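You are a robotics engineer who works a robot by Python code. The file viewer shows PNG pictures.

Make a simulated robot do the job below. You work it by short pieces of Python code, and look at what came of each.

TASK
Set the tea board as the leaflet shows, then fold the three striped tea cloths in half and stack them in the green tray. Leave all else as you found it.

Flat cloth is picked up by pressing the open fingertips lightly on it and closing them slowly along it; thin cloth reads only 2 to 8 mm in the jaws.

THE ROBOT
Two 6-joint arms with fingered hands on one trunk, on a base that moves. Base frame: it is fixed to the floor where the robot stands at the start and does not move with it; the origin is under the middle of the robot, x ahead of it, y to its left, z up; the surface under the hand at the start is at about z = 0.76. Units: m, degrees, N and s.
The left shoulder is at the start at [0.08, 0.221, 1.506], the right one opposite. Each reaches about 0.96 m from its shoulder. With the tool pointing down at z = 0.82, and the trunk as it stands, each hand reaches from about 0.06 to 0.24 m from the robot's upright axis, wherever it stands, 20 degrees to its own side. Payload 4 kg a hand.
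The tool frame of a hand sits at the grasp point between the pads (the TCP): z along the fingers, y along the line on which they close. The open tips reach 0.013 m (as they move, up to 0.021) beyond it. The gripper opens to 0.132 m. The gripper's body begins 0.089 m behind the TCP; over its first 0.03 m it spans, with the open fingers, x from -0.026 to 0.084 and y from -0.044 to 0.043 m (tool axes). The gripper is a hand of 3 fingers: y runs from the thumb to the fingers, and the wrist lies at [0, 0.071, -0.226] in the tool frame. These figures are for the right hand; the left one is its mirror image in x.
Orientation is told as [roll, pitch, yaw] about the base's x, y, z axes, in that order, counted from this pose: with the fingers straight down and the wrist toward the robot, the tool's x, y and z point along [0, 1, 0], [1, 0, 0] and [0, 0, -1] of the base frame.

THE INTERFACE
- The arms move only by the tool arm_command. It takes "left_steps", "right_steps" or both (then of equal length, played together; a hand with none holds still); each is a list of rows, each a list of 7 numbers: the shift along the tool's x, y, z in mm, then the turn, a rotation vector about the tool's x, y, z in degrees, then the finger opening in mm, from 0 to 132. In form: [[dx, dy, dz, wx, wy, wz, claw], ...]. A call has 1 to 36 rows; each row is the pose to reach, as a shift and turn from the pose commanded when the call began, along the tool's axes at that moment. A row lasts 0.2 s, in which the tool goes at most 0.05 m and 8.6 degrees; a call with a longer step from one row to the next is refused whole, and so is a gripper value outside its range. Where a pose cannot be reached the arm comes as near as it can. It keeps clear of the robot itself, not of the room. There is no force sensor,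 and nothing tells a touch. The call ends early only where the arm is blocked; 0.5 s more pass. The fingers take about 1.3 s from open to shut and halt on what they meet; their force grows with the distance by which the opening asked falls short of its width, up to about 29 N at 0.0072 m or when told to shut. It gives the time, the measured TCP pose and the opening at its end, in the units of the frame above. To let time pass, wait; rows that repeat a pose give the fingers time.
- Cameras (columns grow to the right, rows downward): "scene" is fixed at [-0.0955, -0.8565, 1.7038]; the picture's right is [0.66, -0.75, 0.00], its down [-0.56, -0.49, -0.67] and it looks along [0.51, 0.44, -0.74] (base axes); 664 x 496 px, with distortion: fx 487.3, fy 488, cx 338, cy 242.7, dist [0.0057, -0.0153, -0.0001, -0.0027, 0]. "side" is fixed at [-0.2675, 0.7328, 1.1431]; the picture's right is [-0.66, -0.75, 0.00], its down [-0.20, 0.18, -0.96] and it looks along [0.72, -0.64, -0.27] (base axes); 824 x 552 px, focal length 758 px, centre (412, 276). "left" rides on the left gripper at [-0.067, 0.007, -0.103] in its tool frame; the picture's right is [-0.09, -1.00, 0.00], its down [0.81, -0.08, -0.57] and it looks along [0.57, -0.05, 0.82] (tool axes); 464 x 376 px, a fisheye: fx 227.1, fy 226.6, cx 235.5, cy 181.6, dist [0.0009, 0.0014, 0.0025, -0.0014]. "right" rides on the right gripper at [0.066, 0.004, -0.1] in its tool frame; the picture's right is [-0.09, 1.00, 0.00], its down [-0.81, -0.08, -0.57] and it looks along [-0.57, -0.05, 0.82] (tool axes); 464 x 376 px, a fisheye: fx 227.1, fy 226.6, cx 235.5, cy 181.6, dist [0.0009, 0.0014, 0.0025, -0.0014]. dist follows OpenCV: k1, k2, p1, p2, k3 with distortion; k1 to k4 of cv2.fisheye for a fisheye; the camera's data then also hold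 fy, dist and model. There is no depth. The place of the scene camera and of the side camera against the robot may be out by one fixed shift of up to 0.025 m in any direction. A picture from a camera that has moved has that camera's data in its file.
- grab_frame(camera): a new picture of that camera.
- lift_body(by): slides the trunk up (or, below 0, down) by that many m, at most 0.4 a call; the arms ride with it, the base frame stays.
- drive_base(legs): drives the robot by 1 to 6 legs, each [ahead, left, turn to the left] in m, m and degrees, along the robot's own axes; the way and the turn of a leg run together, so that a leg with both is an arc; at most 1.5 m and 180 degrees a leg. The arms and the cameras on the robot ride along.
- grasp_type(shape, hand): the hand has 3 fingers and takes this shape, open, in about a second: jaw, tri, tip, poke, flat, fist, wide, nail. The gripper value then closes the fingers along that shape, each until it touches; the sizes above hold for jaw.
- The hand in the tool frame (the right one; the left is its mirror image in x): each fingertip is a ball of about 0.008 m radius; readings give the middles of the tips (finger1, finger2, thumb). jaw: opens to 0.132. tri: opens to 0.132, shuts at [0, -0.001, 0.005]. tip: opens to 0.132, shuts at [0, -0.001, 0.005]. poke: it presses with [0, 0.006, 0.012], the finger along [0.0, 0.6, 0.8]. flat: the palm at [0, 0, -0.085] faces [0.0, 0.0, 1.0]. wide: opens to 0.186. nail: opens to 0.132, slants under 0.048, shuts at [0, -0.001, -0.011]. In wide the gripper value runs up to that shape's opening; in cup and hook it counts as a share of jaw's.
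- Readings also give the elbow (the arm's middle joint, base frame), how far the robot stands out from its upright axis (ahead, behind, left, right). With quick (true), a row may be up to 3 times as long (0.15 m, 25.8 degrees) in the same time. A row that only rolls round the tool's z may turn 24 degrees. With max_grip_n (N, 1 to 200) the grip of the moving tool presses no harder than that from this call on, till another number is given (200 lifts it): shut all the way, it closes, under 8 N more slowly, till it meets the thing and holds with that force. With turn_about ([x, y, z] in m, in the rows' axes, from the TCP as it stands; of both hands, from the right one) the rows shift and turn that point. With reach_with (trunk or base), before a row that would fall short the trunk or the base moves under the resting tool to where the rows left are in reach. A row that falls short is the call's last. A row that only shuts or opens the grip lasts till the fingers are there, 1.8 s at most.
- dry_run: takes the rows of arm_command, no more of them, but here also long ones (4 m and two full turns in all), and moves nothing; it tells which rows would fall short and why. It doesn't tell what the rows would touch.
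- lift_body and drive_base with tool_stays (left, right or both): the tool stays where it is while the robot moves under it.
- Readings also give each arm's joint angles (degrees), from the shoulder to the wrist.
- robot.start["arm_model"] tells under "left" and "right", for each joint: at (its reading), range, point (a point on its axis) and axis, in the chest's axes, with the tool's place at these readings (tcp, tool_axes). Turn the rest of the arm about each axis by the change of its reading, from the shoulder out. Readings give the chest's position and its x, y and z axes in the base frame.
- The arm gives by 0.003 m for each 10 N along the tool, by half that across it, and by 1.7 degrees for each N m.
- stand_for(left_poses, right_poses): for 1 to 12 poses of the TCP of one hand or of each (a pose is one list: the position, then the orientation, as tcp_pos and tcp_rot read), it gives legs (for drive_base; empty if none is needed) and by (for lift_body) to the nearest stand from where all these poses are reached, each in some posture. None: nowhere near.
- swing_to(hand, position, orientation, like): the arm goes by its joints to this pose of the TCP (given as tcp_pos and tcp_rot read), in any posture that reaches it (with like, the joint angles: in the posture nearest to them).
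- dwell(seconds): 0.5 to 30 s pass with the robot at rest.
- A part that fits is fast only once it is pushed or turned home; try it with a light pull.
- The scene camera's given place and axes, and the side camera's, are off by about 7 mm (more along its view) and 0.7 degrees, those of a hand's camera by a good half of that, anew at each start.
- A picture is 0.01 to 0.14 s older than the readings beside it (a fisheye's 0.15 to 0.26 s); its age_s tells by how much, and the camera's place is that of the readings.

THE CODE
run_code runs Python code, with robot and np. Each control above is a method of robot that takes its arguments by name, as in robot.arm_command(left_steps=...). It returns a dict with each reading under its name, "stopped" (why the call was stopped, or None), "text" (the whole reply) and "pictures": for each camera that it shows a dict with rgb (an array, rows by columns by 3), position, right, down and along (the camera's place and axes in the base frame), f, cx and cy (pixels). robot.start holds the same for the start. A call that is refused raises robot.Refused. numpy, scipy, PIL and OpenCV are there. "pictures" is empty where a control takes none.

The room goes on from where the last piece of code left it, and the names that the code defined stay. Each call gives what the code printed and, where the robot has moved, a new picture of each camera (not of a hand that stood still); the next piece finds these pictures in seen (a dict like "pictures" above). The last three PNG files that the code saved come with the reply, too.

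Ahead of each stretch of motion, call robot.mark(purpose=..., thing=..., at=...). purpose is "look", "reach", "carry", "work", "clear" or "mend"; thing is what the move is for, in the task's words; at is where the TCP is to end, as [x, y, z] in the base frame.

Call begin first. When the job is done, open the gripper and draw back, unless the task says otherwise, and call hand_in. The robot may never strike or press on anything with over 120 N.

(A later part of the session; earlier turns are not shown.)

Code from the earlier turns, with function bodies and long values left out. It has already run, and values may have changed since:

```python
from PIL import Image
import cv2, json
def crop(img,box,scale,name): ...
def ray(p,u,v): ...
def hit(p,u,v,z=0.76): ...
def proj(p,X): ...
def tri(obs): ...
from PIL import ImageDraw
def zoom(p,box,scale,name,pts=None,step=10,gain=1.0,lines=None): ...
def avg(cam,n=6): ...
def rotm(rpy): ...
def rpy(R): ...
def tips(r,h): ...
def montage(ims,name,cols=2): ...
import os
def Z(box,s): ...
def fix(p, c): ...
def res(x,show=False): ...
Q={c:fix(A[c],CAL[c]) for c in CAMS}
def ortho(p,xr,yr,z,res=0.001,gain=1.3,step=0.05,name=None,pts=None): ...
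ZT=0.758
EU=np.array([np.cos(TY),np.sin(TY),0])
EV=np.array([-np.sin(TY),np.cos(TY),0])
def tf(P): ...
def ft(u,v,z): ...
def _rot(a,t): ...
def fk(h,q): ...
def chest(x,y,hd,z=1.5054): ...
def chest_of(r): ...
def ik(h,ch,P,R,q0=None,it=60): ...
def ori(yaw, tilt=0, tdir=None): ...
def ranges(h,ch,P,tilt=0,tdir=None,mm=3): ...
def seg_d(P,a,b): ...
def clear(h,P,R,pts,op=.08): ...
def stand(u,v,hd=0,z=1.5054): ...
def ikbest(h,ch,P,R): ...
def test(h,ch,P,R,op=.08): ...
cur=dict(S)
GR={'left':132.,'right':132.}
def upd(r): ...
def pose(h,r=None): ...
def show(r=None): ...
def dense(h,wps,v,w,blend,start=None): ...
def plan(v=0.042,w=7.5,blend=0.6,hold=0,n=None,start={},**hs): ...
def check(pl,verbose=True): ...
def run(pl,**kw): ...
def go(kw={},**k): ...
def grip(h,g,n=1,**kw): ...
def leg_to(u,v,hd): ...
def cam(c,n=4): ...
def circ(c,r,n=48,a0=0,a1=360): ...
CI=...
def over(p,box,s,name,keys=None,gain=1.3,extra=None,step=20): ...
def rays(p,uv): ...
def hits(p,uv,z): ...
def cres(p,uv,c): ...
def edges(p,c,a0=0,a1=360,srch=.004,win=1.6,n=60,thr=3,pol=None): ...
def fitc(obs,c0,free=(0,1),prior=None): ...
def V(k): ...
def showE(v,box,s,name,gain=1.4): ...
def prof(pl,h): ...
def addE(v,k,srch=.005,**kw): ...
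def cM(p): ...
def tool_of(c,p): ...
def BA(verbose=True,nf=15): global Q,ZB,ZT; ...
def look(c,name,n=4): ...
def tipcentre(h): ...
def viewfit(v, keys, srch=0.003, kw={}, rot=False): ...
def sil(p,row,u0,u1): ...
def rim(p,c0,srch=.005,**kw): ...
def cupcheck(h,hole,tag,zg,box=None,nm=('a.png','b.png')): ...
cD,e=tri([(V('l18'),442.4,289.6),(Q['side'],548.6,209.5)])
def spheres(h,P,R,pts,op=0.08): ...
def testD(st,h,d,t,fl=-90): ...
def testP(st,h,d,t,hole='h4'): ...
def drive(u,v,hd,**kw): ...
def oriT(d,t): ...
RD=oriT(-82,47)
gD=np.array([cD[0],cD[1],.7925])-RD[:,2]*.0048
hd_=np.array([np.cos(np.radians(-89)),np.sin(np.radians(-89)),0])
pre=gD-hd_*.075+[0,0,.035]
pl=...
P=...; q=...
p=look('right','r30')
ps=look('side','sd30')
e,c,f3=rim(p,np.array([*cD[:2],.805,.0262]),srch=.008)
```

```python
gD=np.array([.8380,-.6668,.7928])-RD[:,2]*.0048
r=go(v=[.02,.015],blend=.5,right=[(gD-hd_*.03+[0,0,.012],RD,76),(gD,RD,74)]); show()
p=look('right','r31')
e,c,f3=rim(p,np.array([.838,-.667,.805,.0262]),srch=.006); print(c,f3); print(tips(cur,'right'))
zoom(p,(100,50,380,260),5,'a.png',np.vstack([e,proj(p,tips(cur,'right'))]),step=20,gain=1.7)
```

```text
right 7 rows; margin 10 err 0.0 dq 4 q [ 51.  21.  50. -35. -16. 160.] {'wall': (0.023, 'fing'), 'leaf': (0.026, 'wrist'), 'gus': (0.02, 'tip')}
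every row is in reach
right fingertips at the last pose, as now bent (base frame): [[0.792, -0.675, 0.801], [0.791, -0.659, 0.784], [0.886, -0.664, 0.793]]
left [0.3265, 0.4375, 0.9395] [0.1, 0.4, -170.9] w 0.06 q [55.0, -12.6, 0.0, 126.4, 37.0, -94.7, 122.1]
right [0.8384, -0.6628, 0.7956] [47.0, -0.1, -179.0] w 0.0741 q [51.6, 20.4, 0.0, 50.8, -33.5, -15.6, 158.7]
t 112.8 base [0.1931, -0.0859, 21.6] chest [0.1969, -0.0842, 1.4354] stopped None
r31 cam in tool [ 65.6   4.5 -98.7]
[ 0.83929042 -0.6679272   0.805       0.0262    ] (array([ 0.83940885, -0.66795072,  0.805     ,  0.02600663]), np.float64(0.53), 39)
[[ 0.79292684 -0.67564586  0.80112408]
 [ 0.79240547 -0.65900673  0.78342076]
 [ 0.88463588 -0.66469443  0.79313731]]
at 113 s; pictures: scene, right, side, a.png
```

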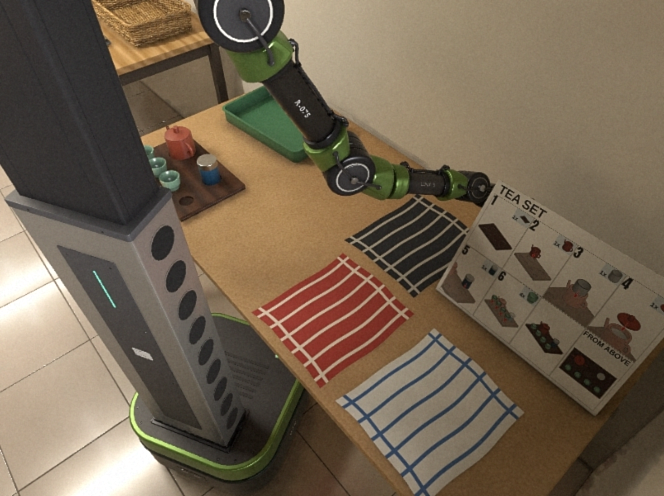

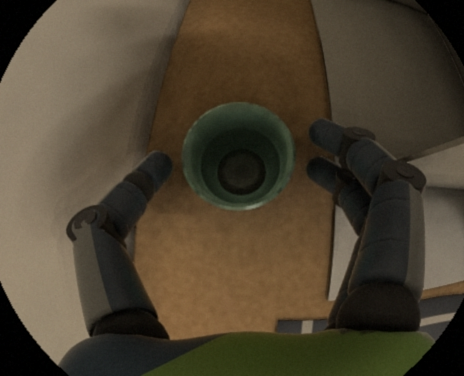

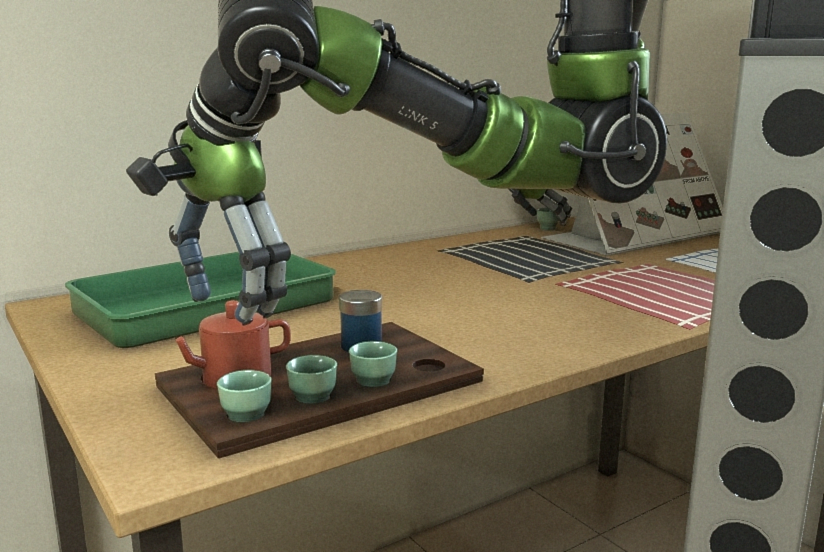

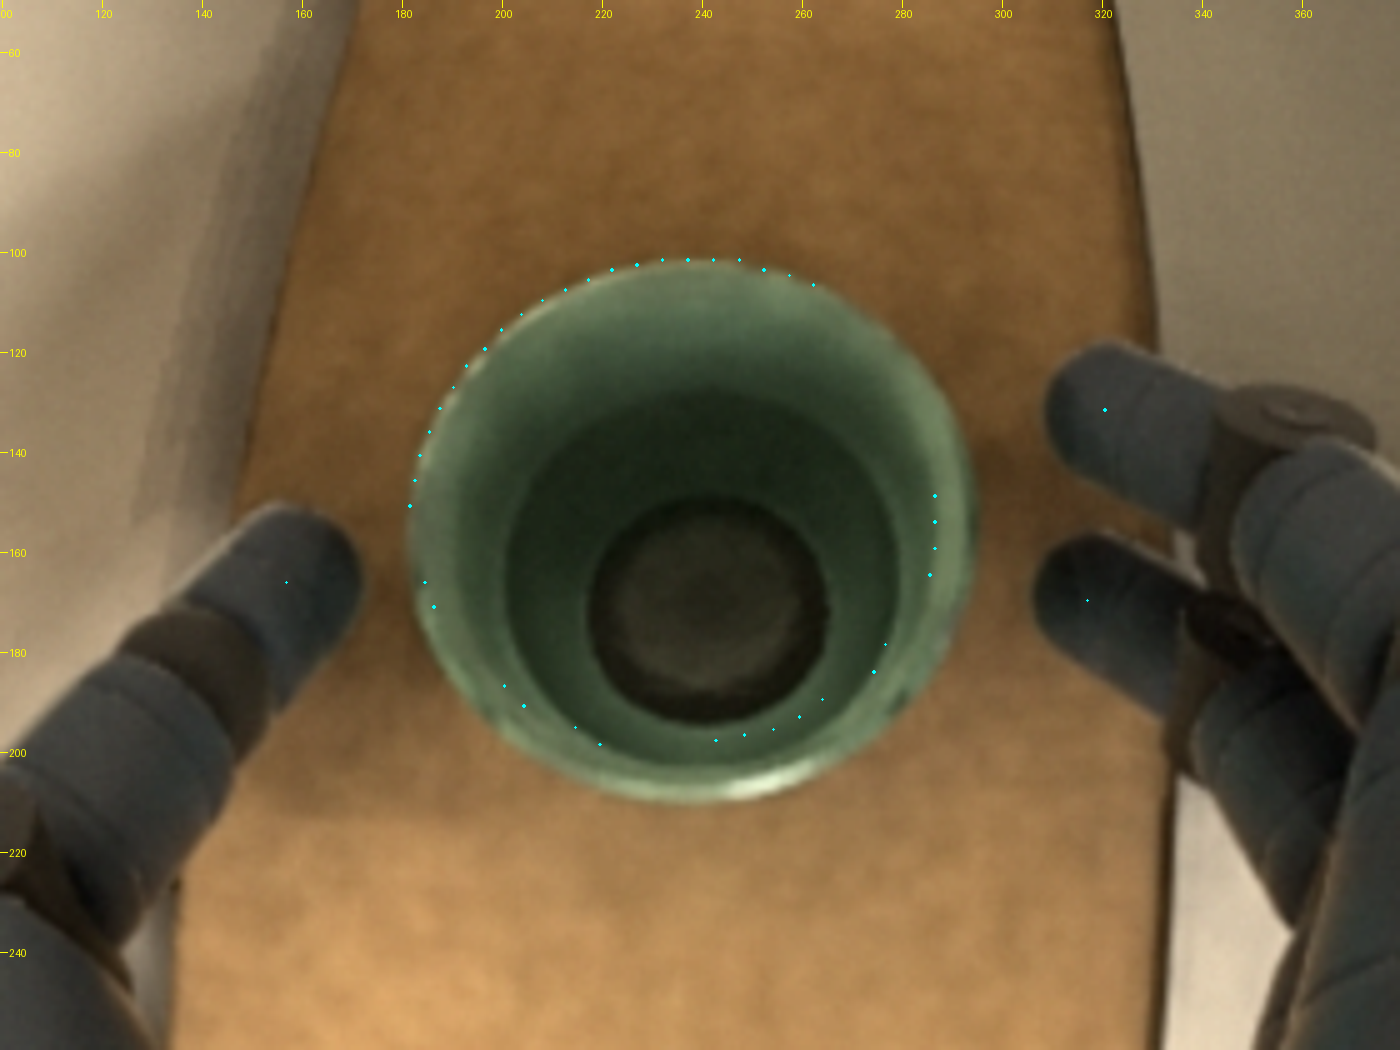

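```python
co=np.array([.838,-.666,.8045,.0282]); e,c,f3=rim(p,co,srch=.003,pol=[1,0,-1]); print('before',c,f3,fitc([(p,e)],co,(0,1,2)))
r=grip('right',0,max_grip_n=9); show(); print(r['right_fingertips'])
p=look('right','r32'); e,c,f3=rim(p,co,srch=.003,pol=[1,0,-1]); print('after',c,f3); print(tips(cur,'right'))
P,R=pose('right'); inD=R.T@(np.array([c[0],c[1],ZT])-P); upD=R.T@[0,0,1]; zg=P[2]; print(inD,upD); rimD=e.copy()
zoom(p,(150,80,330,230),6,'a.png',e,step=20,gain=1.7)
zoom(look('side','sd32'),(500,170,590,245),11,'b.png',gain=1.6)
```

```text
before [ 0.83805208 -0.66616021  0.8045      0.0282    ] (array([ 0.83801265, -0.66559315,  0.8045    ,  0.02867812]), np.float64(0.16), 40) (array([ 0.83794922, -0.66497051,  0.80625444,  0.0282    ]), np.float64(0.16), 40)
left [0.3265, 0.4374, 0.9396] [0.1, 0.4, -170.9] w 0.06 q [55.0, -12.6, 0.0, 126.4, 37.0, -94.8, 122.1]
right [0.8385, -0.6629, 0.7957] [47.0, -0.1, -179.0] w 0.048 q [51.6, 20.4, 0.0, 50.8, -33.5, -15.6, 158.7]
t 114.5 base [0.1931, -0.0859, 21.6] chest [0.197, -0.0843, 1.4354] stopped None
[[0.0121, 0.0331, 0.0054], [-0.012, 0.0317, 0.0046], [-0.0001, -0.0323, 0.0037]]
r32 cam in tool [ 65.4   4.5 -98.7]
after [ 0.83733606 -0.66504134  0.8045      0.0282    ] (array([ 0.83675172, -0.66468693,  0.8045    ,  0.02879706]), np.float64(0.11), 29)
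[[ 0.80562705 -0.67567715  0.80092435]
 [ 0.80669997 -0.65863458  0.78384191]
 [ 0.87083654 -0.66497377  0.7930471 ]]
[-0.02586658  0.00113596  0.02702067] [ 0.73135259  0.00174533 -0.68199732]
at 115 s; pictures: scene, right, side, a.png, b.png
```

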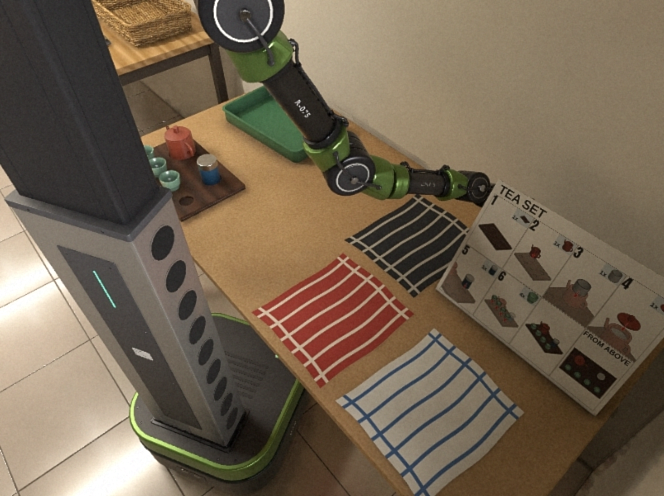

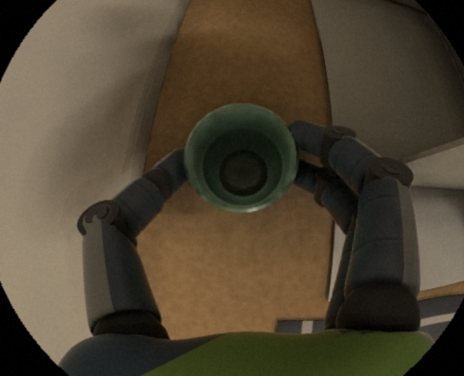

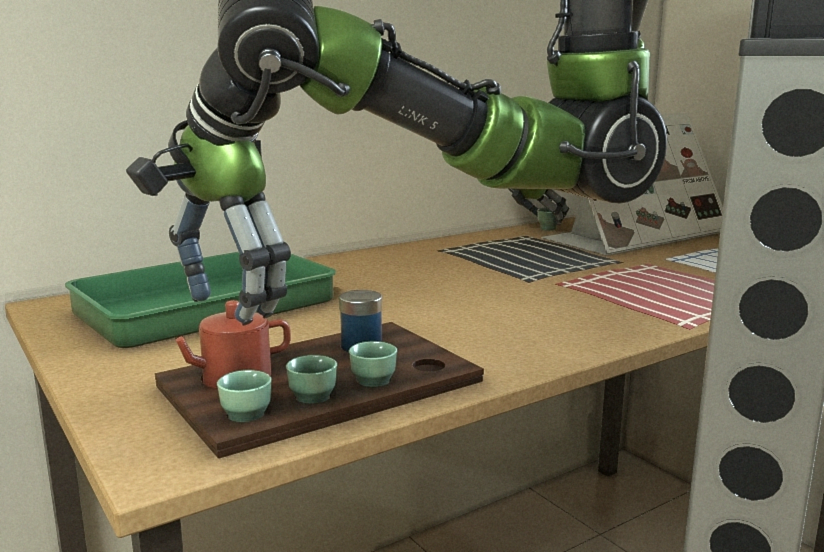

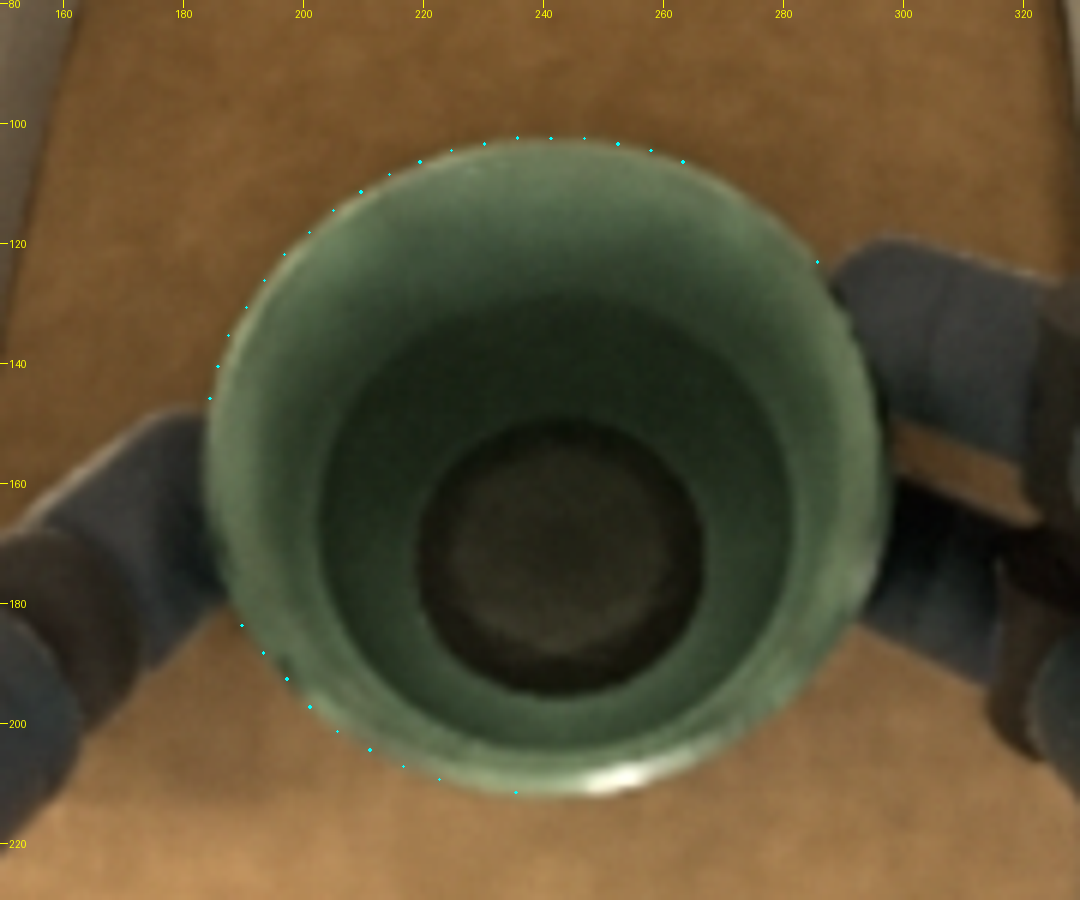

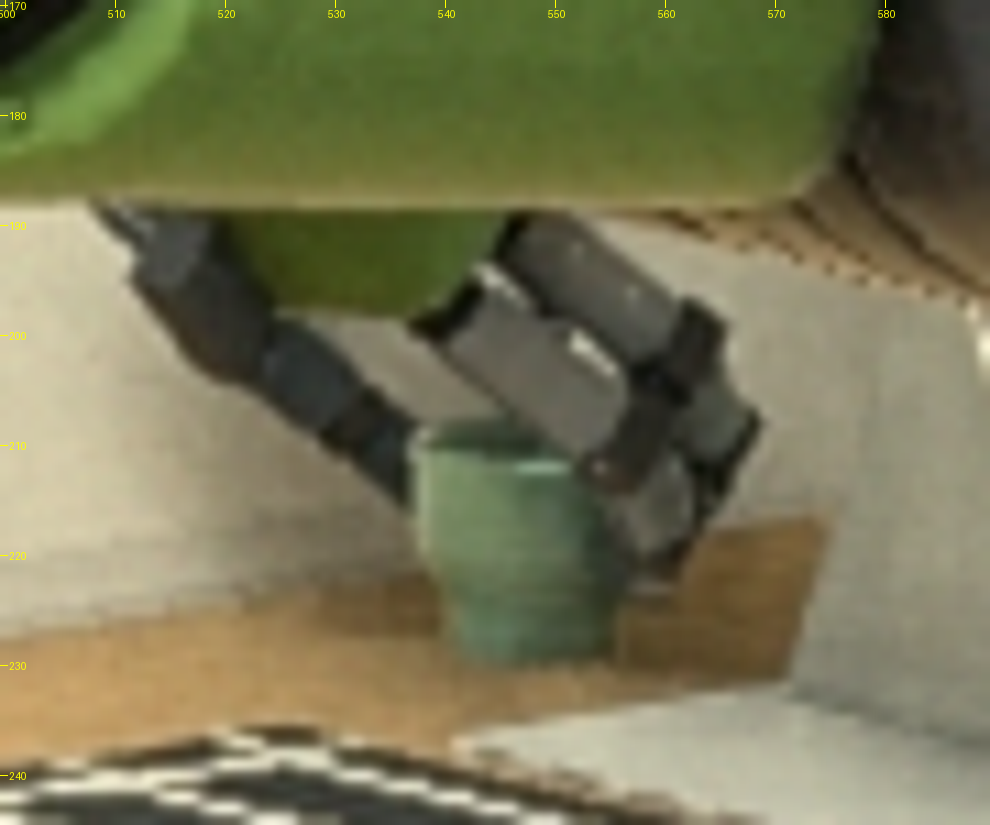

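```python
P,R=pose('right')
Rz=lambda a:_rot([0,0,1],np.radians(a))
Rp=Rz(172)@R; tgt=np.array([*CI['h4'][:2],ZB+.013])-Rp@inD
robot.mark(purpose='carry',thing='cup',at=[float(tgt[0]),float(tgt[1]),float(zg+.011)])
pl=plan(v=[.02,.035,.042,.042,.042,.042,.02],blend=.6,right=[(P-hd_*.02+[0,0,.022],R),(P-hd_*.13+[-.012,0,.05],Rz(4)@R),(ft(.84,-.26,.86),Rz(40)@R),(ft(.70,-.06,.87),Rz(88)@R),(ft(.49,.08,.875),Rz(140)@R),(tgt+[.004,-.012,.028],Rz(170)@R),(tgt,Rp)]); check(pl); prof(pl,'right')
```

```text
right 31 rows; margin 13 err 0.0 dq 10 q [-50. -19. 101.  58. -60.  40.] {'wall': (0.026, 'fing'), 'leaf': (0.029, 'wrist'), 'gus': (0.041, 'fing')}
right hand would fall short: row 14, 15, 16, 17, 18, 19, 20, 21, 22, 23, 24, 25, 26, 27, 28, 29, 30, 31 (row 14: the arm would meet the robot's body; short by 0.028 m and 6.0 degrees; another posture of the arm reaches the last pose; with reach_with the robot looks for a place from which the rows are in reach)
right fingertips at the last pose, as now bent (base frame): [[0.41, 0.15, 0.832], [0.407, 0.134, 0.814], [0.344, 0.149, 0.823]]
right [ 0.9126 -0.5525  0.7992] [ 51.  20.  52. -34. -17. 159.] 0.0 el [ 0.53 -0.28  1.1 ] wr [ 0.82 -0.4   0.95]
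right [ 0.9108 -0.5417  0.8096] [ 50.  18.  57. -32. -20. 157.] 0.0 el [ 0.52 -0.27  1.09] wr [ 0.82 -0.39  0.96]
right [ 0.9059 -0.5194  0.8211] [ 48.  14.  64. -30. -24. 156.] 0.0 el [ 0.5  -0.26  1.08] wr [ 0.81 -0.37  0.98]
right [ 0.8983 -0.4886  0.83  ] [ 44.  11.  71. -30. -27. 157.] 0.0 el [ 0.48 -0.25  1.07] wr [ 0.8  -0.34  0.98]
right [ 0.8901 -0.4563  0.8383] [ 41.   7.  77. -31. -30. 158.] 0.0 el [ 0.46 -0.24  1.07] wr [ 0.79 -0.31  0.99]
right [ 0.8817 -0.4234  0.8451] [ 38.   4.  82. -30. -32. 156.] 0.0 el [ 0.44 -0.23  1.06] wr [ 0.77 -0.28  1.  ]
right [ 0.873  -0.3893  0.849 ] [ 35.  -1.  88. -24. -31. 149.] 0.0 el [ 0.41 -0.22  1.06] wr [ 0.75 -0.26  1.  ]
right [ 0.8642 -0.3549  0.8519] [ 32.  -5.  92. -16. -30. 140.] 0.0 el [ 0.39 -0.22  1.06] wr [ 0.72 -0.24  1.01]
right [ 0.8554 -0.3204  0.8549] [ 30.  -8.  96.  -8. -30. 130.] 0.0 el [ 0.36 -0.22  1.06] wr [ 0.7  -0.23  1.01]
right [ 0.8462 -0.2861  0.8578] [ 27. -11. 100.   0. -30. 121.] 0.0 el [ 0.34 -0.22  1.06] wr [ 0.68 -0.21  1.01]
right [ 0.8329 -0.253   0.8602] [ 25. -15. 103.   8. -30. 111.] 0.0 el [ 0.32 -0.22  1.06] wr [ 0.66 -0.2   1.01]
right [ 0.8132 -0.2218  0.8619] [ 23. -18. 106.  17. -31. 101.] 0.0 el [ 0.3  -0.23  1.07] wr [ 0.64 -0.19  1.02]
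right [ 0.7918 -0.1911  0.8634] [ 20. -22. 109.  24. -32.  92.] 0.0 el [ 0.28 -0.23  1.07] wr [ 0.61 -0.18  1.02]
right [ 0.7703 -0.1604  0.865 ] [ 17. -25. 111.  31. -33.  84.] 0.0 el [ 0.26 -0.24  1.08] wr [ 0.59 -0.18  1.02]
right [ 0.7488 -0.1298  0.8665] [ 14. -27. 113.  36. -35.  77.] 0.0 el [ 0.25 -0.25  1.08] wr [ 0.57 -0.17  1.02]
right [ 0.7273 -0.0991  0.868 ] [ 11. -29. 114.  40. -37.  71.] 0.0 el [ 0.24 -0.26  1.09] wr [ 0.56 -0.16  1.02]
right [ 0.7048 -0.0699  0.8695] [  7. -31. 115.  44. -39.  67.] 0.0 el [ 0.23 -0.28  1.09] wr [ 0.55 -0.15  1.02]
right [ 0.6782 -0.046   0.8705] [  4. -32. 116.  48. -42.  61.] 0.0 el [ 0.23 -0.29  1.1 ] wr [ 0.53 -0.15  1.02]
right [ 0.6487 -0.0258  0.8712] [  0. -34. 117.  51. -44.  56.] 0.0 el [ 0.22 -0.3   1.1 ] wr [ 0.51 -0.15  1.03]
right [ 0.619  -0.006   0.8719] [ -3. -36. 118.  53. -47.  52.] 0.0 el [ 0.22 -0.32  1.11] wr [ 0.5  -0.14  1.03]
right [0.5893 0.0138 0.8726] [ -8. -37. 119.  54. -49.  50.] 0.0 el [ 0.22 -0.33  1.11] wr [ 0.49 -0.14  1.03]
right [0.5596 0.0336 0.8733] [-13. -37. 119.  55. -50.  48.] 0.0 el [ 0.23 -0.35  1.11] wr [ 0.48 -0.13  1.03]
right [0.5298 0.0535 0.874 ] [-19. -37. 119.  56. -52.  47.] 0.0 el [ 0.25 -0.36  1.11] wr [ 0.47 -0.12  1.03]
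right [0.4999 0.0736 0.8742] [-25. -36. 119.  56. -53.  47.] 0.0 el [ 0.27 -0.37  1.11] wr [ 0.46 -0.1   1.03]
right [0.4691 0.0955 0.8716] [-32. -34. 117.  56. -54.  47.] 0.0 el [ 0.29 -0.37  1.1 ] wr [ 0.46 -0.08  1.03]
right [0.4376 0.1186 0.8671] [-38. -32. 115.  55. -55.  47.] 0.0 el [ 0.31 -0.37  1.1 ] wr [ 0.45 -0.06  1.02]
right [0.4061 0.1418 0.8623] [-43. -28. 113.  56. -57.  46.] 0.0 el [ 0.33 -0.35  1.09] wr [ 0.44 -0.03  1.02]
right [0.3771 0.1636 0.8564] [-48. -24. 109.  56. -60.  45.] 0.0 el [ 0.35 -0.34  1.08] wr [ 0.43 -0.01  1.01]
right [0.3609 0.1781 0.8444] [-50. -21. 105.  57. -61.  43.] 0.0 el [ 0.36 -0.32  1.07] wr [0.43 0.01 1.  ]
right [0.3569 0.1843 0.832 ] [-50. -20. 102.  58. -60.  41.] 0.0 el [ 0.36 -0.31  1.07] wr [0.43 0.02 0.99]
right [0.356  0.1861 0.8276] [-50. -19. 101.  58. -60.  40.] 0.0 el [ 0.36 -0.31  1.07] wr [0.43 0.02 0.98]
at 115 s; pictures: scene, side
```

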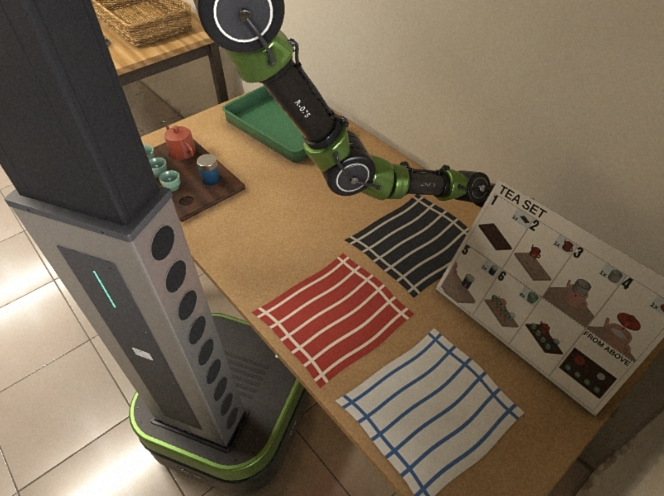

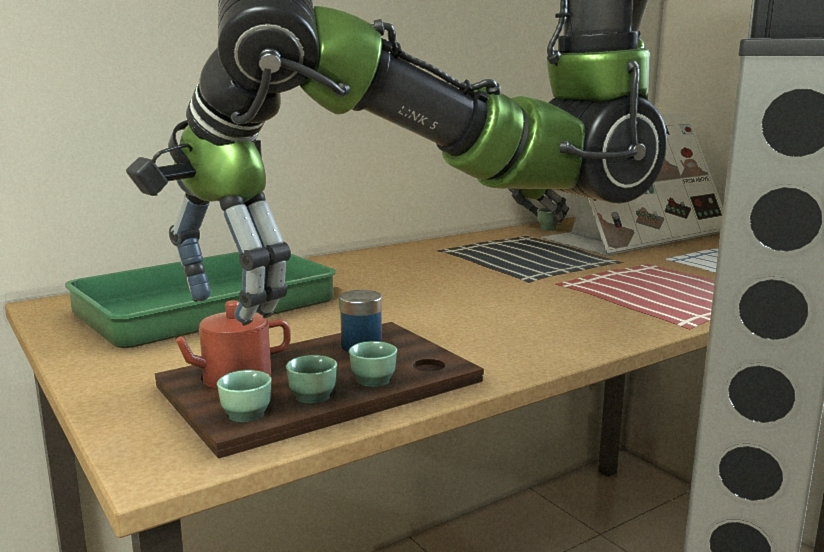

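```python
pl=plan(v=[.02,.035,.042,.042,.042,.042,.042,.02],blend=.6,right=[(P-hd_*.02+[0,0,.022],R),(P-hd_*.13+[-.010,0,.05],Rz(4)@R),(ft(.87,-.26,.86),Rz(45)@R),(ft(.82,-.08,.875),Rz(88)@R),(ft(.68,.085,.885),Rz(130)@R),(ft(.49,.135,.885),Rz(160)@R),(tgt+[.006,-.010,.032],Rz(171)@R),(tgt,Rp)]); ok=check(pl); prof(pl,'right')
```

```text
right 34 rows; margin 13 err 0.0 dq 12 q [-50. -19. 101.  58. -60.  40.] {'wall': (0.026, 'fing'), 'leaf': (0.029, 'wrist'), 'gus': (0.041, 'fing')}
every row is in reach
right fingertips at the last pose, as now bent (base frame): [[0.41, 0.15, 0.832], [0.407, 0.134, 0.814], [0.344, 0.149, 0.823]]
right [ 0.9126 -0.5525  0.7992] [ 51.  20.  52. -34. -17. 159.] 0.0 el [ 0.53 -0.28  1.1 ] wr [ 0.82 -0.4   0.95]
right [ 0.9109 -0.5419  0.8094] [ 50.  18.  57. -32. -20. 157.] 0.0 el [ 0.52 -0.27  1.09] wr [ 0.82 -0.39  0.96]
right [ 0.9064 -0.5198  0.821 ] [ 48.  14.  64. -30. -23. 156.] 0.0 el [ 0.5  -0.26  1.08] wr [ 0.81 -0.37  0.98]
right [ 0.8993 -0.4892  0.8298] [ 44.  11.  70. -30. -27. 157.] 0.0 el [ 0.48 -0.25  1.07] wr [ 0.8  -0.34  0.98]
right [ 0.8918 -0.457   0.8381] [ 41.   7.  76. -31. -30. 158.] 0.0 el [ 0.46 -0.24  1.07] wr [ 0.79 -0.31  0.99]
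right [ 0.8857 -0.4254  0.8448] [ 38.   4.  81. -30. -32. 157.] 0.0 el [ 0.44 -0.23  1.06] wr [ 0.78 -0.28  1.  ]
right [ 0.8821 -0.395   0.8485] [ 36.   1.  86. -24. -31. 149.] 0.0 el [ 0.42 -0.22  1.06] wr [ 0.76 -0.26  1.  ]
right [ 0.8794 -0.365   0.8511] [ 34.  -2.  90. -15. -30. 138.] 0.0 el [ 0.4  -0.22  1.06] wr [ 0.74 -0.25  1.  ]
right [ 0.8767 -0.3349  0.8536] [ 32.  -5.  93.  -5. -30. 127.] 0.0 el [ 0.38 -0.22  1.06] wr [ 0.72 -0.24  1.01]
right [ 0.874  -0.3049  0.8562] [ 31.  -7.  95.   5. -30. 115.] 0.0 el [ 0.37 -0.22  1.06] wr [ 0.71 -0.23  1.01]
right [ 0.8709 -0.2748  0.8587] [ 29.  -9.  97.  14. -31. 104.] 0.0 el [ 0.36 -0.22  1.06] wr [ 0.7  -0.22  1.01]
right [ 0.8653 -0.2445  0.8613] [ 28. -11.  99.  23. -33.  94.] 0.0 el [ 0.35 -0.22  1.06] wr [ 0.69 -0.21  1.02]
right [ 0.8572 -0.2139  0.8638] [ 26. -12. 101.  30. -36.  85.] 0.0 el [ 0.34 -0.22  1.06] wr [ 0.68 -0.2   1.02]
right [ 0.8487 -0.1833  0.8664] [ 24. -13. 103.  36. -40.  77.] 0.0 el [ 0.33 -0.22  1.06] wr [ 0.67 -0.2   1.02]
right [ 0.8402 -0.1527  0.8689] [ 23. -14. 104.  41. -43.  71.] 0.0 el [ 0.32 -0.22  1.06] wr [ 0.66 -0.19  1.02]
right [ 0.8316 -0.1221  0.8715] [ 21. -14. 105.  44. -47.  66.] 0.0 el [ 0.32 -0.23  1.06] wr [ 0.66 -0.18  1.03]
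right [ 0.8215 -0.0916  0.874 ] [ 19. -14. 105.  47. -52.  61.] 0.0 el [ 0.32 -0.23  1.06] wr [ 0.66 -0.17  1.03]
right [ 0.8039 -0.0621  0.8761] [ 17. -15. 106.  50. -56.  57.] 0.0 el [ 0.32 -0.23  1.06] wr [ 0.65 -0.16  1.03]
right [ 0.7803 -0.0332  0.8778] [ 14. -16. 107.  52. -59.  53.] 0.0 el [ 0.31 -0.24  1.06] wr [ 0.64 -0.15  1.03]
right [ 0.7559 -0.0045  0.8796] [ 11. -17. 108.  53. -63.  51.] 0.0 el [ 0.31 -0.24  1.07] wr [ 0.64 -0.14  1.03]
right [0.7316 0.0242 0.8813] [  8. -17. 108.  54. -66.  48.] 0.0 el [ 0.31 -0.24  1.07] wr [ 0.63 -0.12  1.04]
right [0.707  0.0528 0.883 ] [  4. -17. 108.  55. -69.  46.] 0.0 el [ 0.31 -0.25  1.07] wr [ 0.63 -0.11  1.04]
right [0.6798 0.0782 0.8845] [  1. -17. 108.  56. -72.  45.] 0.0 el [ 0.32 -0.25  1.06] wr [ 0.62 -0.09  1.04]
right [0.6446 0.0939 0.885 ] [ -3. -18. 110.  56. -75.  43.] 0.0 el [ 0.31 -0.26  1.07] wr [ 0.6  -0.08  1.04]
right [0.6053 0.1047 0.885 ] [ -7. -20. 111.  57. -76.  41.] 0.0 el [ 0.3  -0.27  1.07] wr [ 0.58 -0.07  1.04]
right [0.5657 0.1151 0.885 ] [-11. -22. 112.  57. -78.  39.] 0.0 el [ 0.3  -0.28  1.07] wr [ 0.56 -0.06  1.04]
right [0.5261 0.1256 0.8849] [-17. -23. 113.  57. -78.  39.] 0.0 el [ 0.3  -0.3   1.07] wr [ 0.54 -0.05  1.04]
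right [0.4868 0.1366 0.8828] [-23. -23. 113.  57. -77.  39.] 0.0 el [ 0.31 -0.31  1.08] wr [ 0.52 -0.04  1.04]
right [0.4483 0.1488 0.8766] [-31. -24. 112.  57. -73.  40.] 0.0 el [ 0.32 -0.32  1.08] wr [ 0.49 -0.02  1.03]
right [0.4103 0.1614 0.869 ] [-39. -23. 111.  57. -69.  42.] 0.0 el [ 0.34 -0.32  1.08] wr [ 0.47 -0.01  1.02]
right [0.3769 0.173  0.8598] [-46. -22. 108.  57. -65.  43.] 0.0 el [ 0.35 -0.32  1.07] wr [0.44 0.01 1.01]
right [0.361  0.1808 0.8452] [-49. -21. 105.  57. -62.  42.] 0.0 el [ 0.36 -0.31  1.07] wr [0.43 0.02 1.  ]
right [0.357  0.1848 0.8321] [-50. -20. 102.  58. -61.  40.] 0.0 el [ 0.36 -0.31  1.07] wr [0.43 0.02 0.99]
right [0.356  0.1861 0.8276] [-50. -19. 101.  58. -60.  40.] 0.0 el [ 0.36 -0.31  1.07] wr [0.43 0.02 0.98]
at 115 s; pictures: scene, side
```

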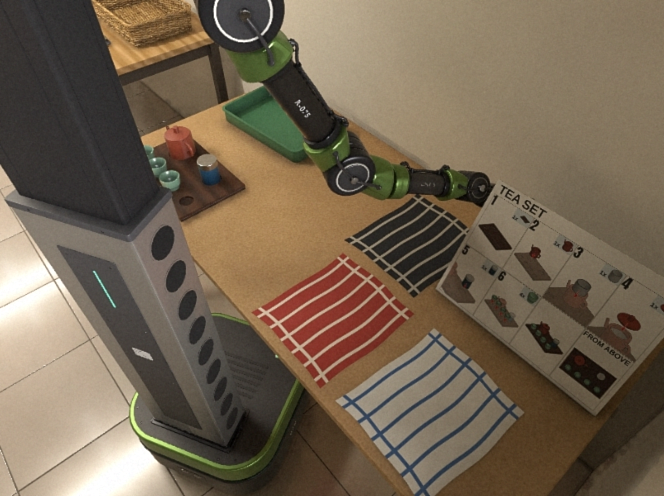

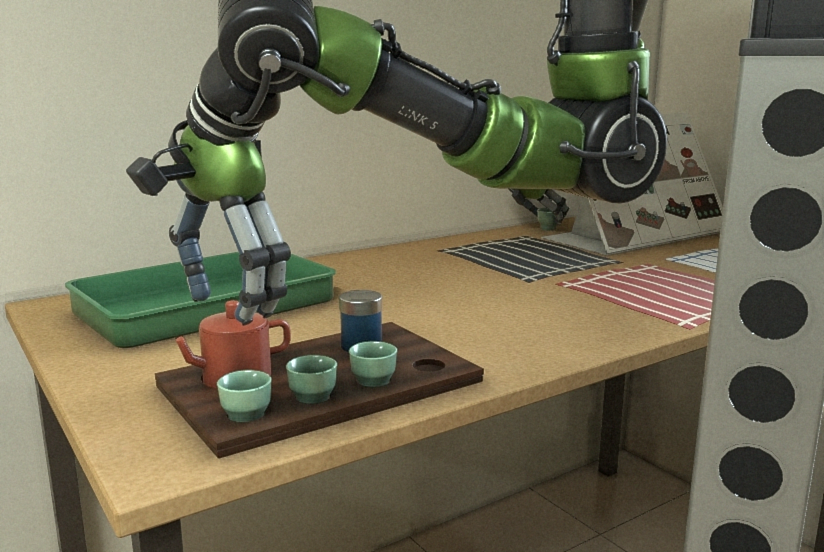

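```python
r=run(pl); show(); print(r['right_fingertips'])
p,ps,dz=cupcheck('right','h4','33',zg)
co=np.array([*CI['h4'][:2],.8045+dz,.0287]); e,c,f3=rim(p,co,srch=.004); print(co,c,f3)
c3=np.array([*CI['h3'][:2],.8152,.0287]); e3,cc3,f33=rim(p,c3,srch=.004); print(c3,cc3,f33)
```

```text
left [0.3258, 0.4384, 0.9391] [0.2, 0.4, -170.9] w 0.06 q [55.0, -12.5, 0.0, 126.4, 37.0, -94.7, 122.1]
right [0.3752, 0.1427, 0.8263] [47.1, -0.5, -7.2] w 0.0477 q [-50.8, -19.9, 0.0, 101.2, 58.0, -59.3, 39.8]
t 121.9 base [0.1931, -0.0859, 21.6] chest [0.1954, -0.083, 1.4354] stopped None
[[0.0121, 0.0331, 0.0054], [-0.012, 0.0317, 0.0046], [-0.0001, -0.0323, 0.0037]]
r33 cam in tool [  65.     2.8 -100.1]
[0.3774496  0.14333045 0.8351     0.0287    ] [0.37534315 0.14239644 0.8351     0.0287    ] (array([0.37548762, 0.14278375, 0.8351    , 0.02904888]), np.float64(0.27), 50)
[0.38751715 0.22320438 0.8152     0.0287    ] [0.38587091 0.22366404 0.8152     0.0287    ] (array([0.38587247, 0.22356897, 0.8152    , 0.02852895]), np.float64(0.15), 60)
at 122 s; pictures: scene, right, side, a.png, b.png
```

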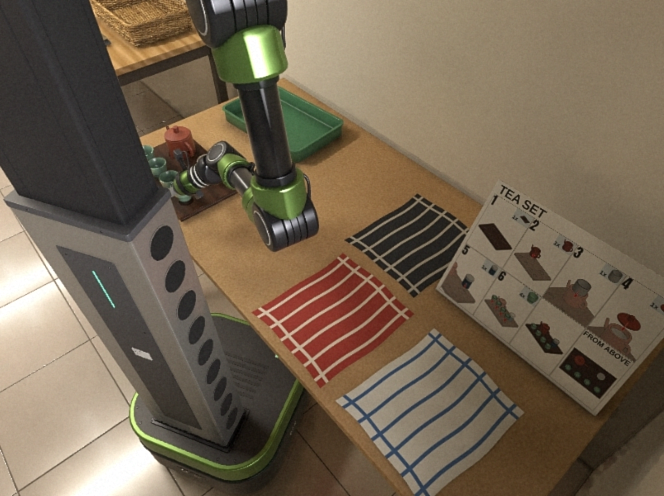

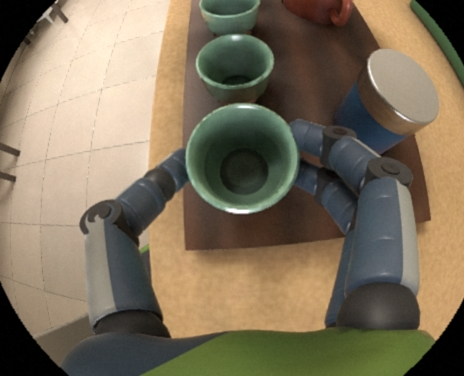

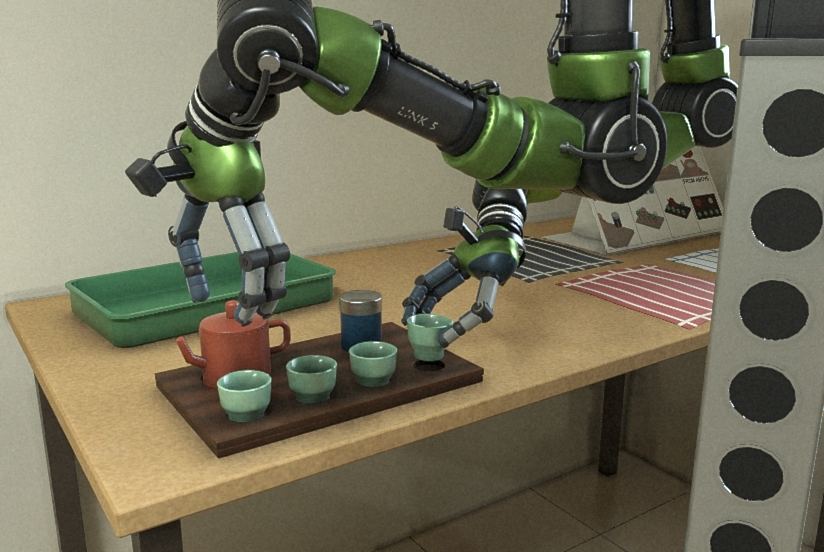

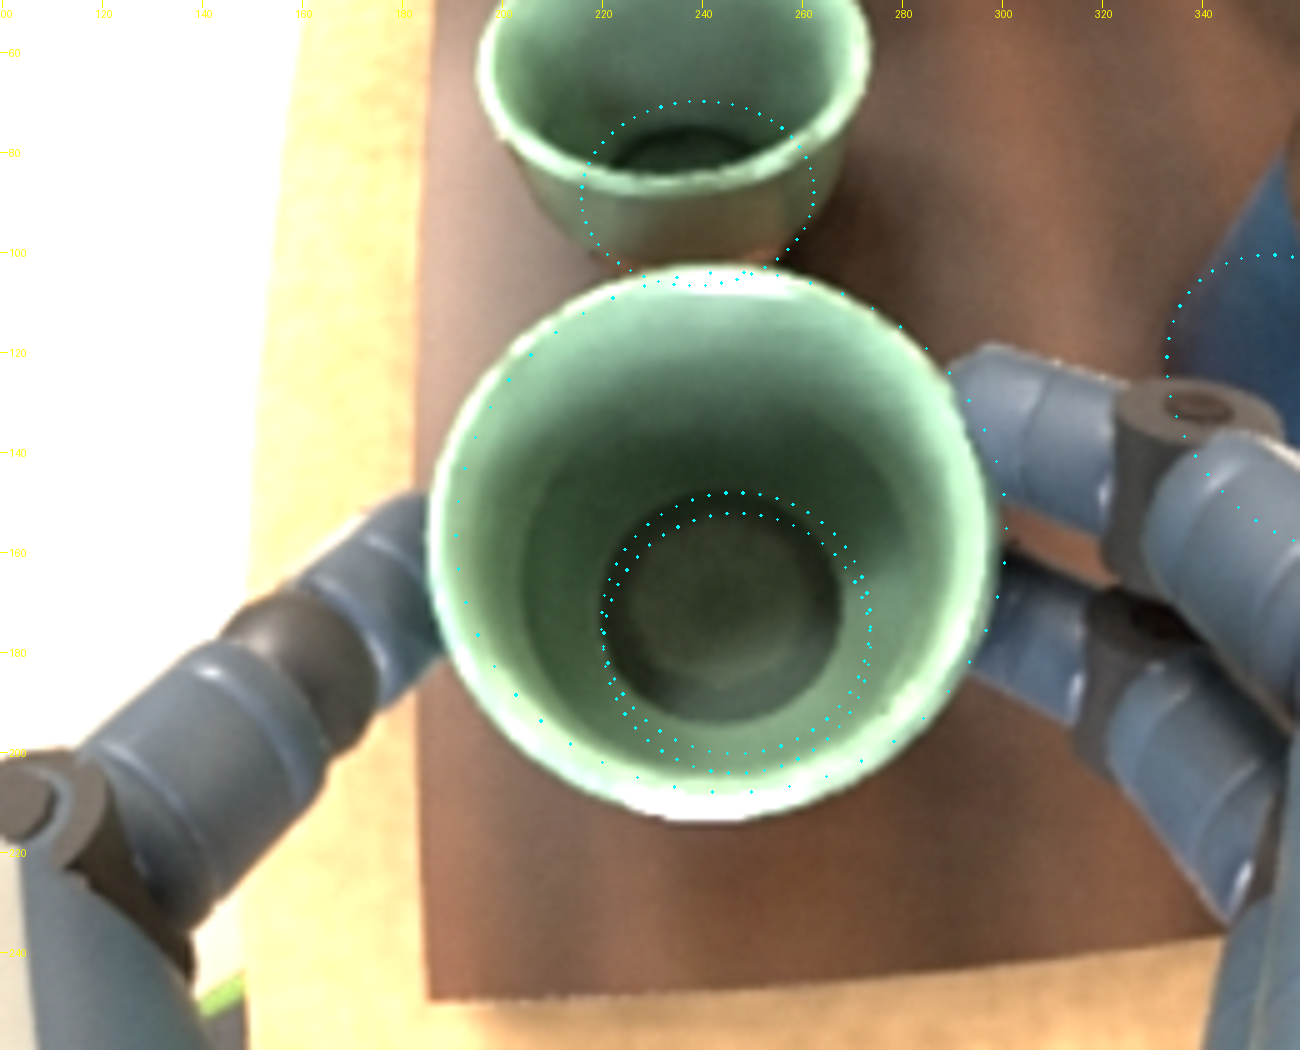

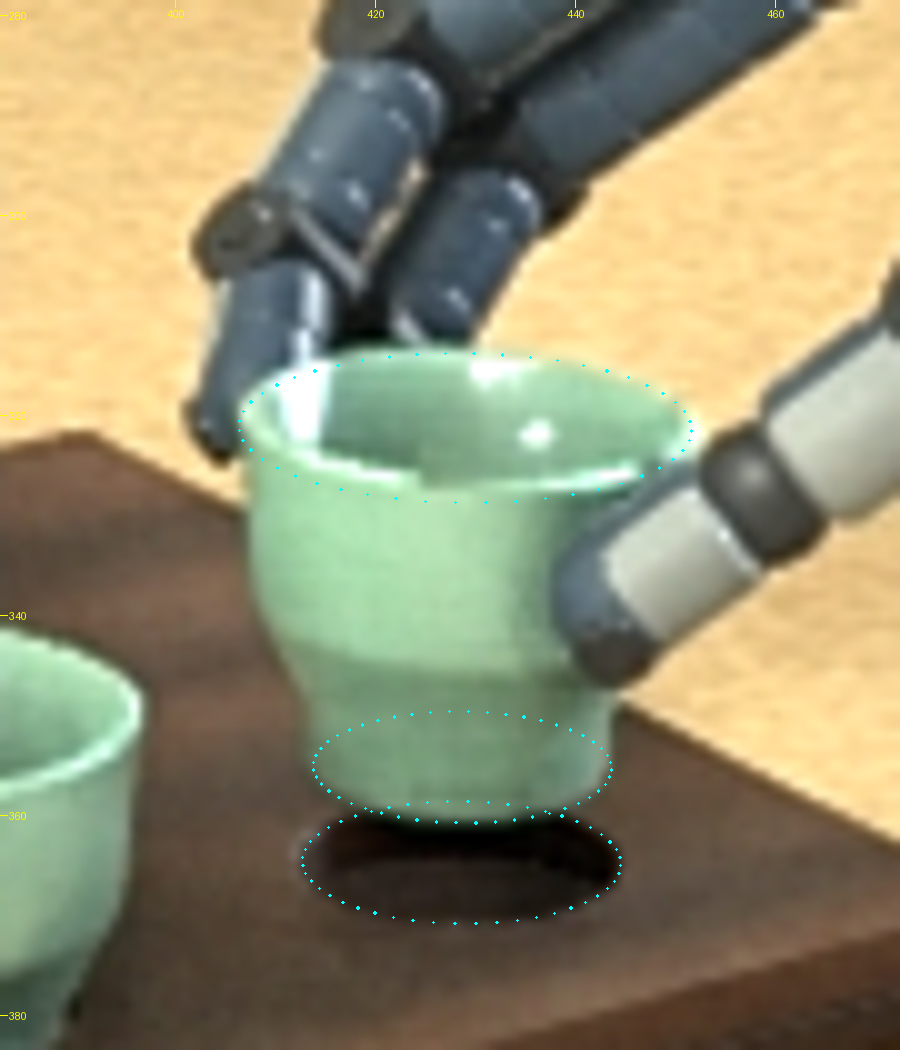

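```python
P,R=pose('right'); T_=np.array([P[0]+.0001,P[1]-.0001,zg+.0103])
r=go(v=.007,right=[(T_,R)]); show(); print(r['right_fingertips'])
p,ps,dz=cupcheck('right','h4','34',zg); os.remove('a.png')
```

```text
right 5 rows; margin 47 err 0.0 dq 1 q [-50. -19.  97.  60. -58.  36.] {}
every row is in reach
right fingertips at the last pose, as now bent (base frame): [[0.41, 0.15, 0.811], [0.407, 0.134, 0.794], [0.344, 0.149, 0.803]]
left [0.3258, 0.4384, 0.9391] [0.2, 0.4, -170.9] w 0.06 q [55.0, -12.5, 0.0, 126.4, 37.0, -94.7, 122.1]
right [0.3752, 0.1423, 0.8068] [47.1, -0.5, -7.2] w 0.0477 q [-50.8, -19.1, 0.0, 97.2, 59.7, -57.6, 36.6]
t 123.1 base [0.1931, -0.0859, 21.6] chest [0.1954, -0.083, 1.4354] stopped None
[[0.0121, 0.0331, 0.0054], [-0.012, 0.0317, 0.0046], [0.0001, -0.0308, 0.0037]]
r34 cam in tool [  65.     2.9 -100.1]
at 123 s; pictures: scene, right, side, b.png
```

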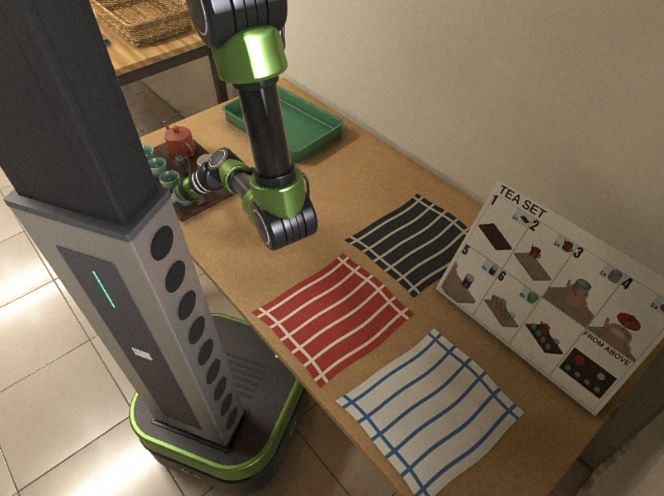

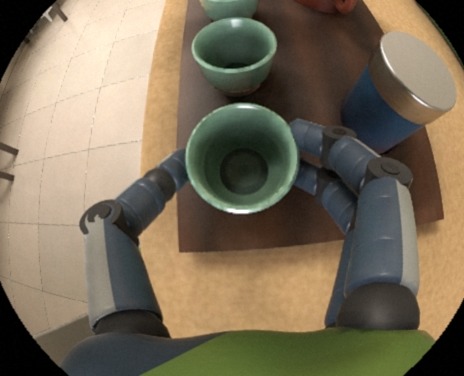

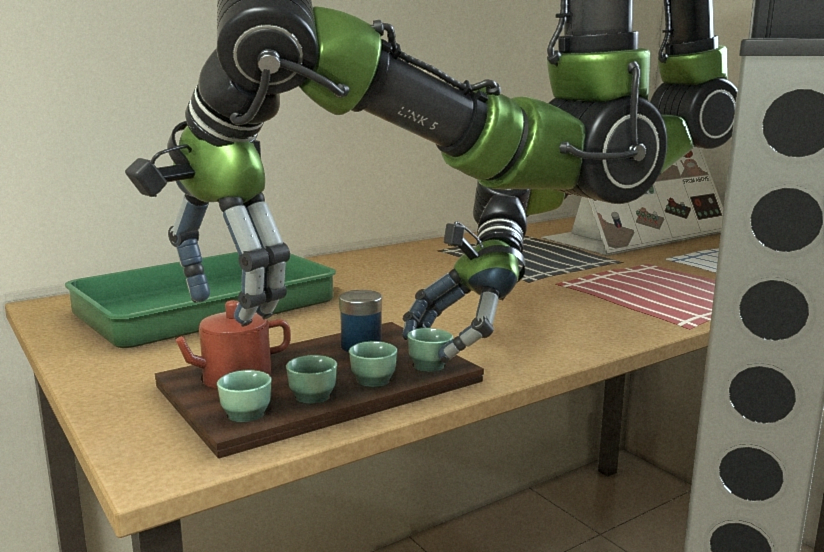

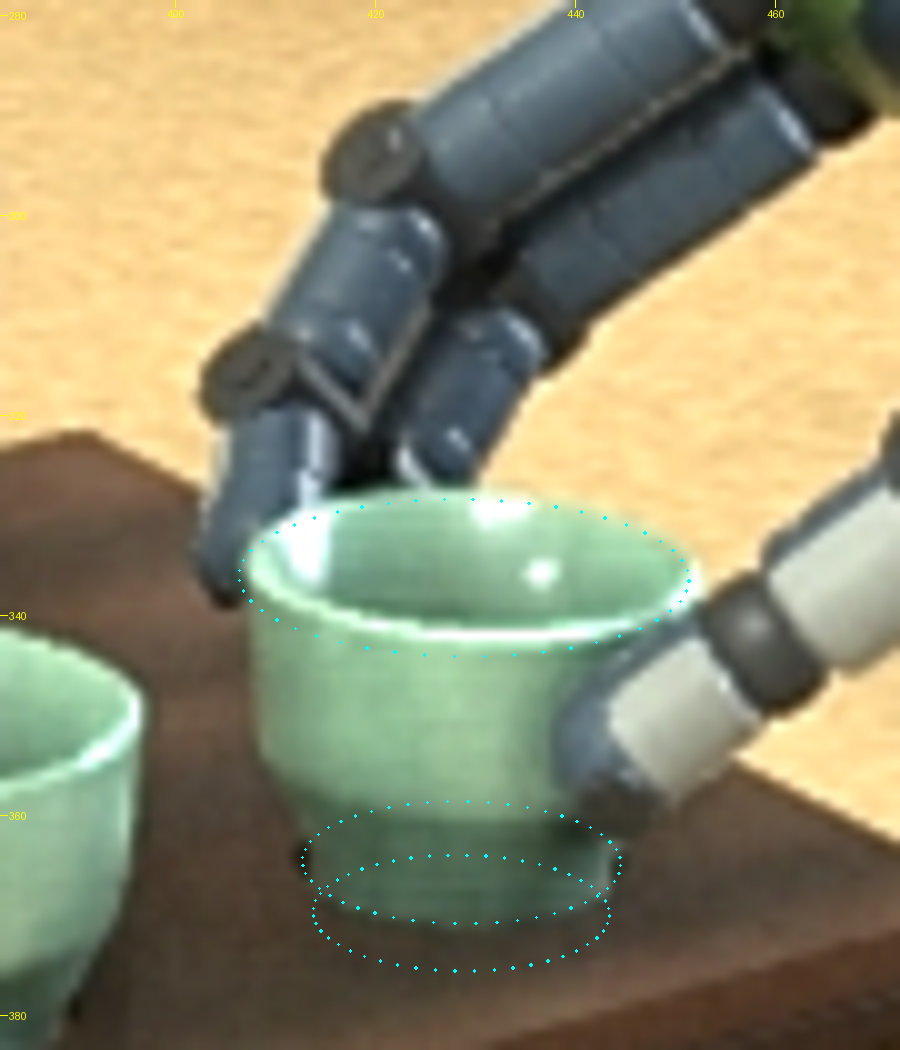

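```python
def orthoT(p,ur,vr,z,res=0.001,gain=1.3,step=0.05,name=None,pts=None):
    us=np.arange(ur[1],ur[0],-res); vs=np.arange(vr[1],vr[0],-res)
    Vv,U=np.meshgrid(vs,us); Pw=U.ravel()[:,None]*EU+Vv.ravel()[:,None]*EV+[0,0,z]
    uv=proj(p,Pw).astype(np.float32).reshape(*U.shape,2)
    im=Image.fromarray(cv2.remap(np.clip(p['rgb'].astype(float)*gain,0,255).astype(np.uint8),uv[...,0],uv[...,1],cv2.INTER_CUBIC)); d=ImageDraw.Draw(im)
    gx=np.arange(np.ceil(ur[0]/step),ur[1]/step+1e-6)*step; gy=np.arange(np.ceil(vr[0]/step),vr[1]/step+1e-6)*step
    for x in gx:
        d.text((2,(ur[1]-x)/res-5),'%.2f'%x,fill=(255,255,0))
        for y in gy:
            a,b=(vr[1]-y)/res,(ur[1]-x)/res; d.line([a-2,b,a+2,b],fill=(0,255,255)); d.line([a,b-2,a,b+2],fill=(0,255,255))
    for y in gy: d.text(((vr[1]-y)/res-12,2),'%.2f'%y,fill=(255,255,0))
    if pts is not None:
        for q in pts:
            a,b=(vr[1]-q[1])/res,(ur[1]-q[0])/res; d.ellipse([a-2,b-2,a+2,b+2],fill=(255,0,255))
    if name: im.save(name)
    return im
sc=look('scene','sc34',6)
montage([orthoT(sc,(.6,.98),(.07,.55),.807,.0006),orthoT(sc,(.6,.98),(.07,.55),.761,.0006),orthoT(V('l1'),(.6,.98),(.07,.55),.807,.0006),orthoT(V('r0'),(.6,.98),(.07,.55),.807,.0006)],'a.png')
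orthoT(Q['scene'],(.24,.93),(-.87,-.16),ZT+.002,.0006,name='b.png',gain=1.5)
```

```text
at 123 s; pictures: a.png, b.png
```

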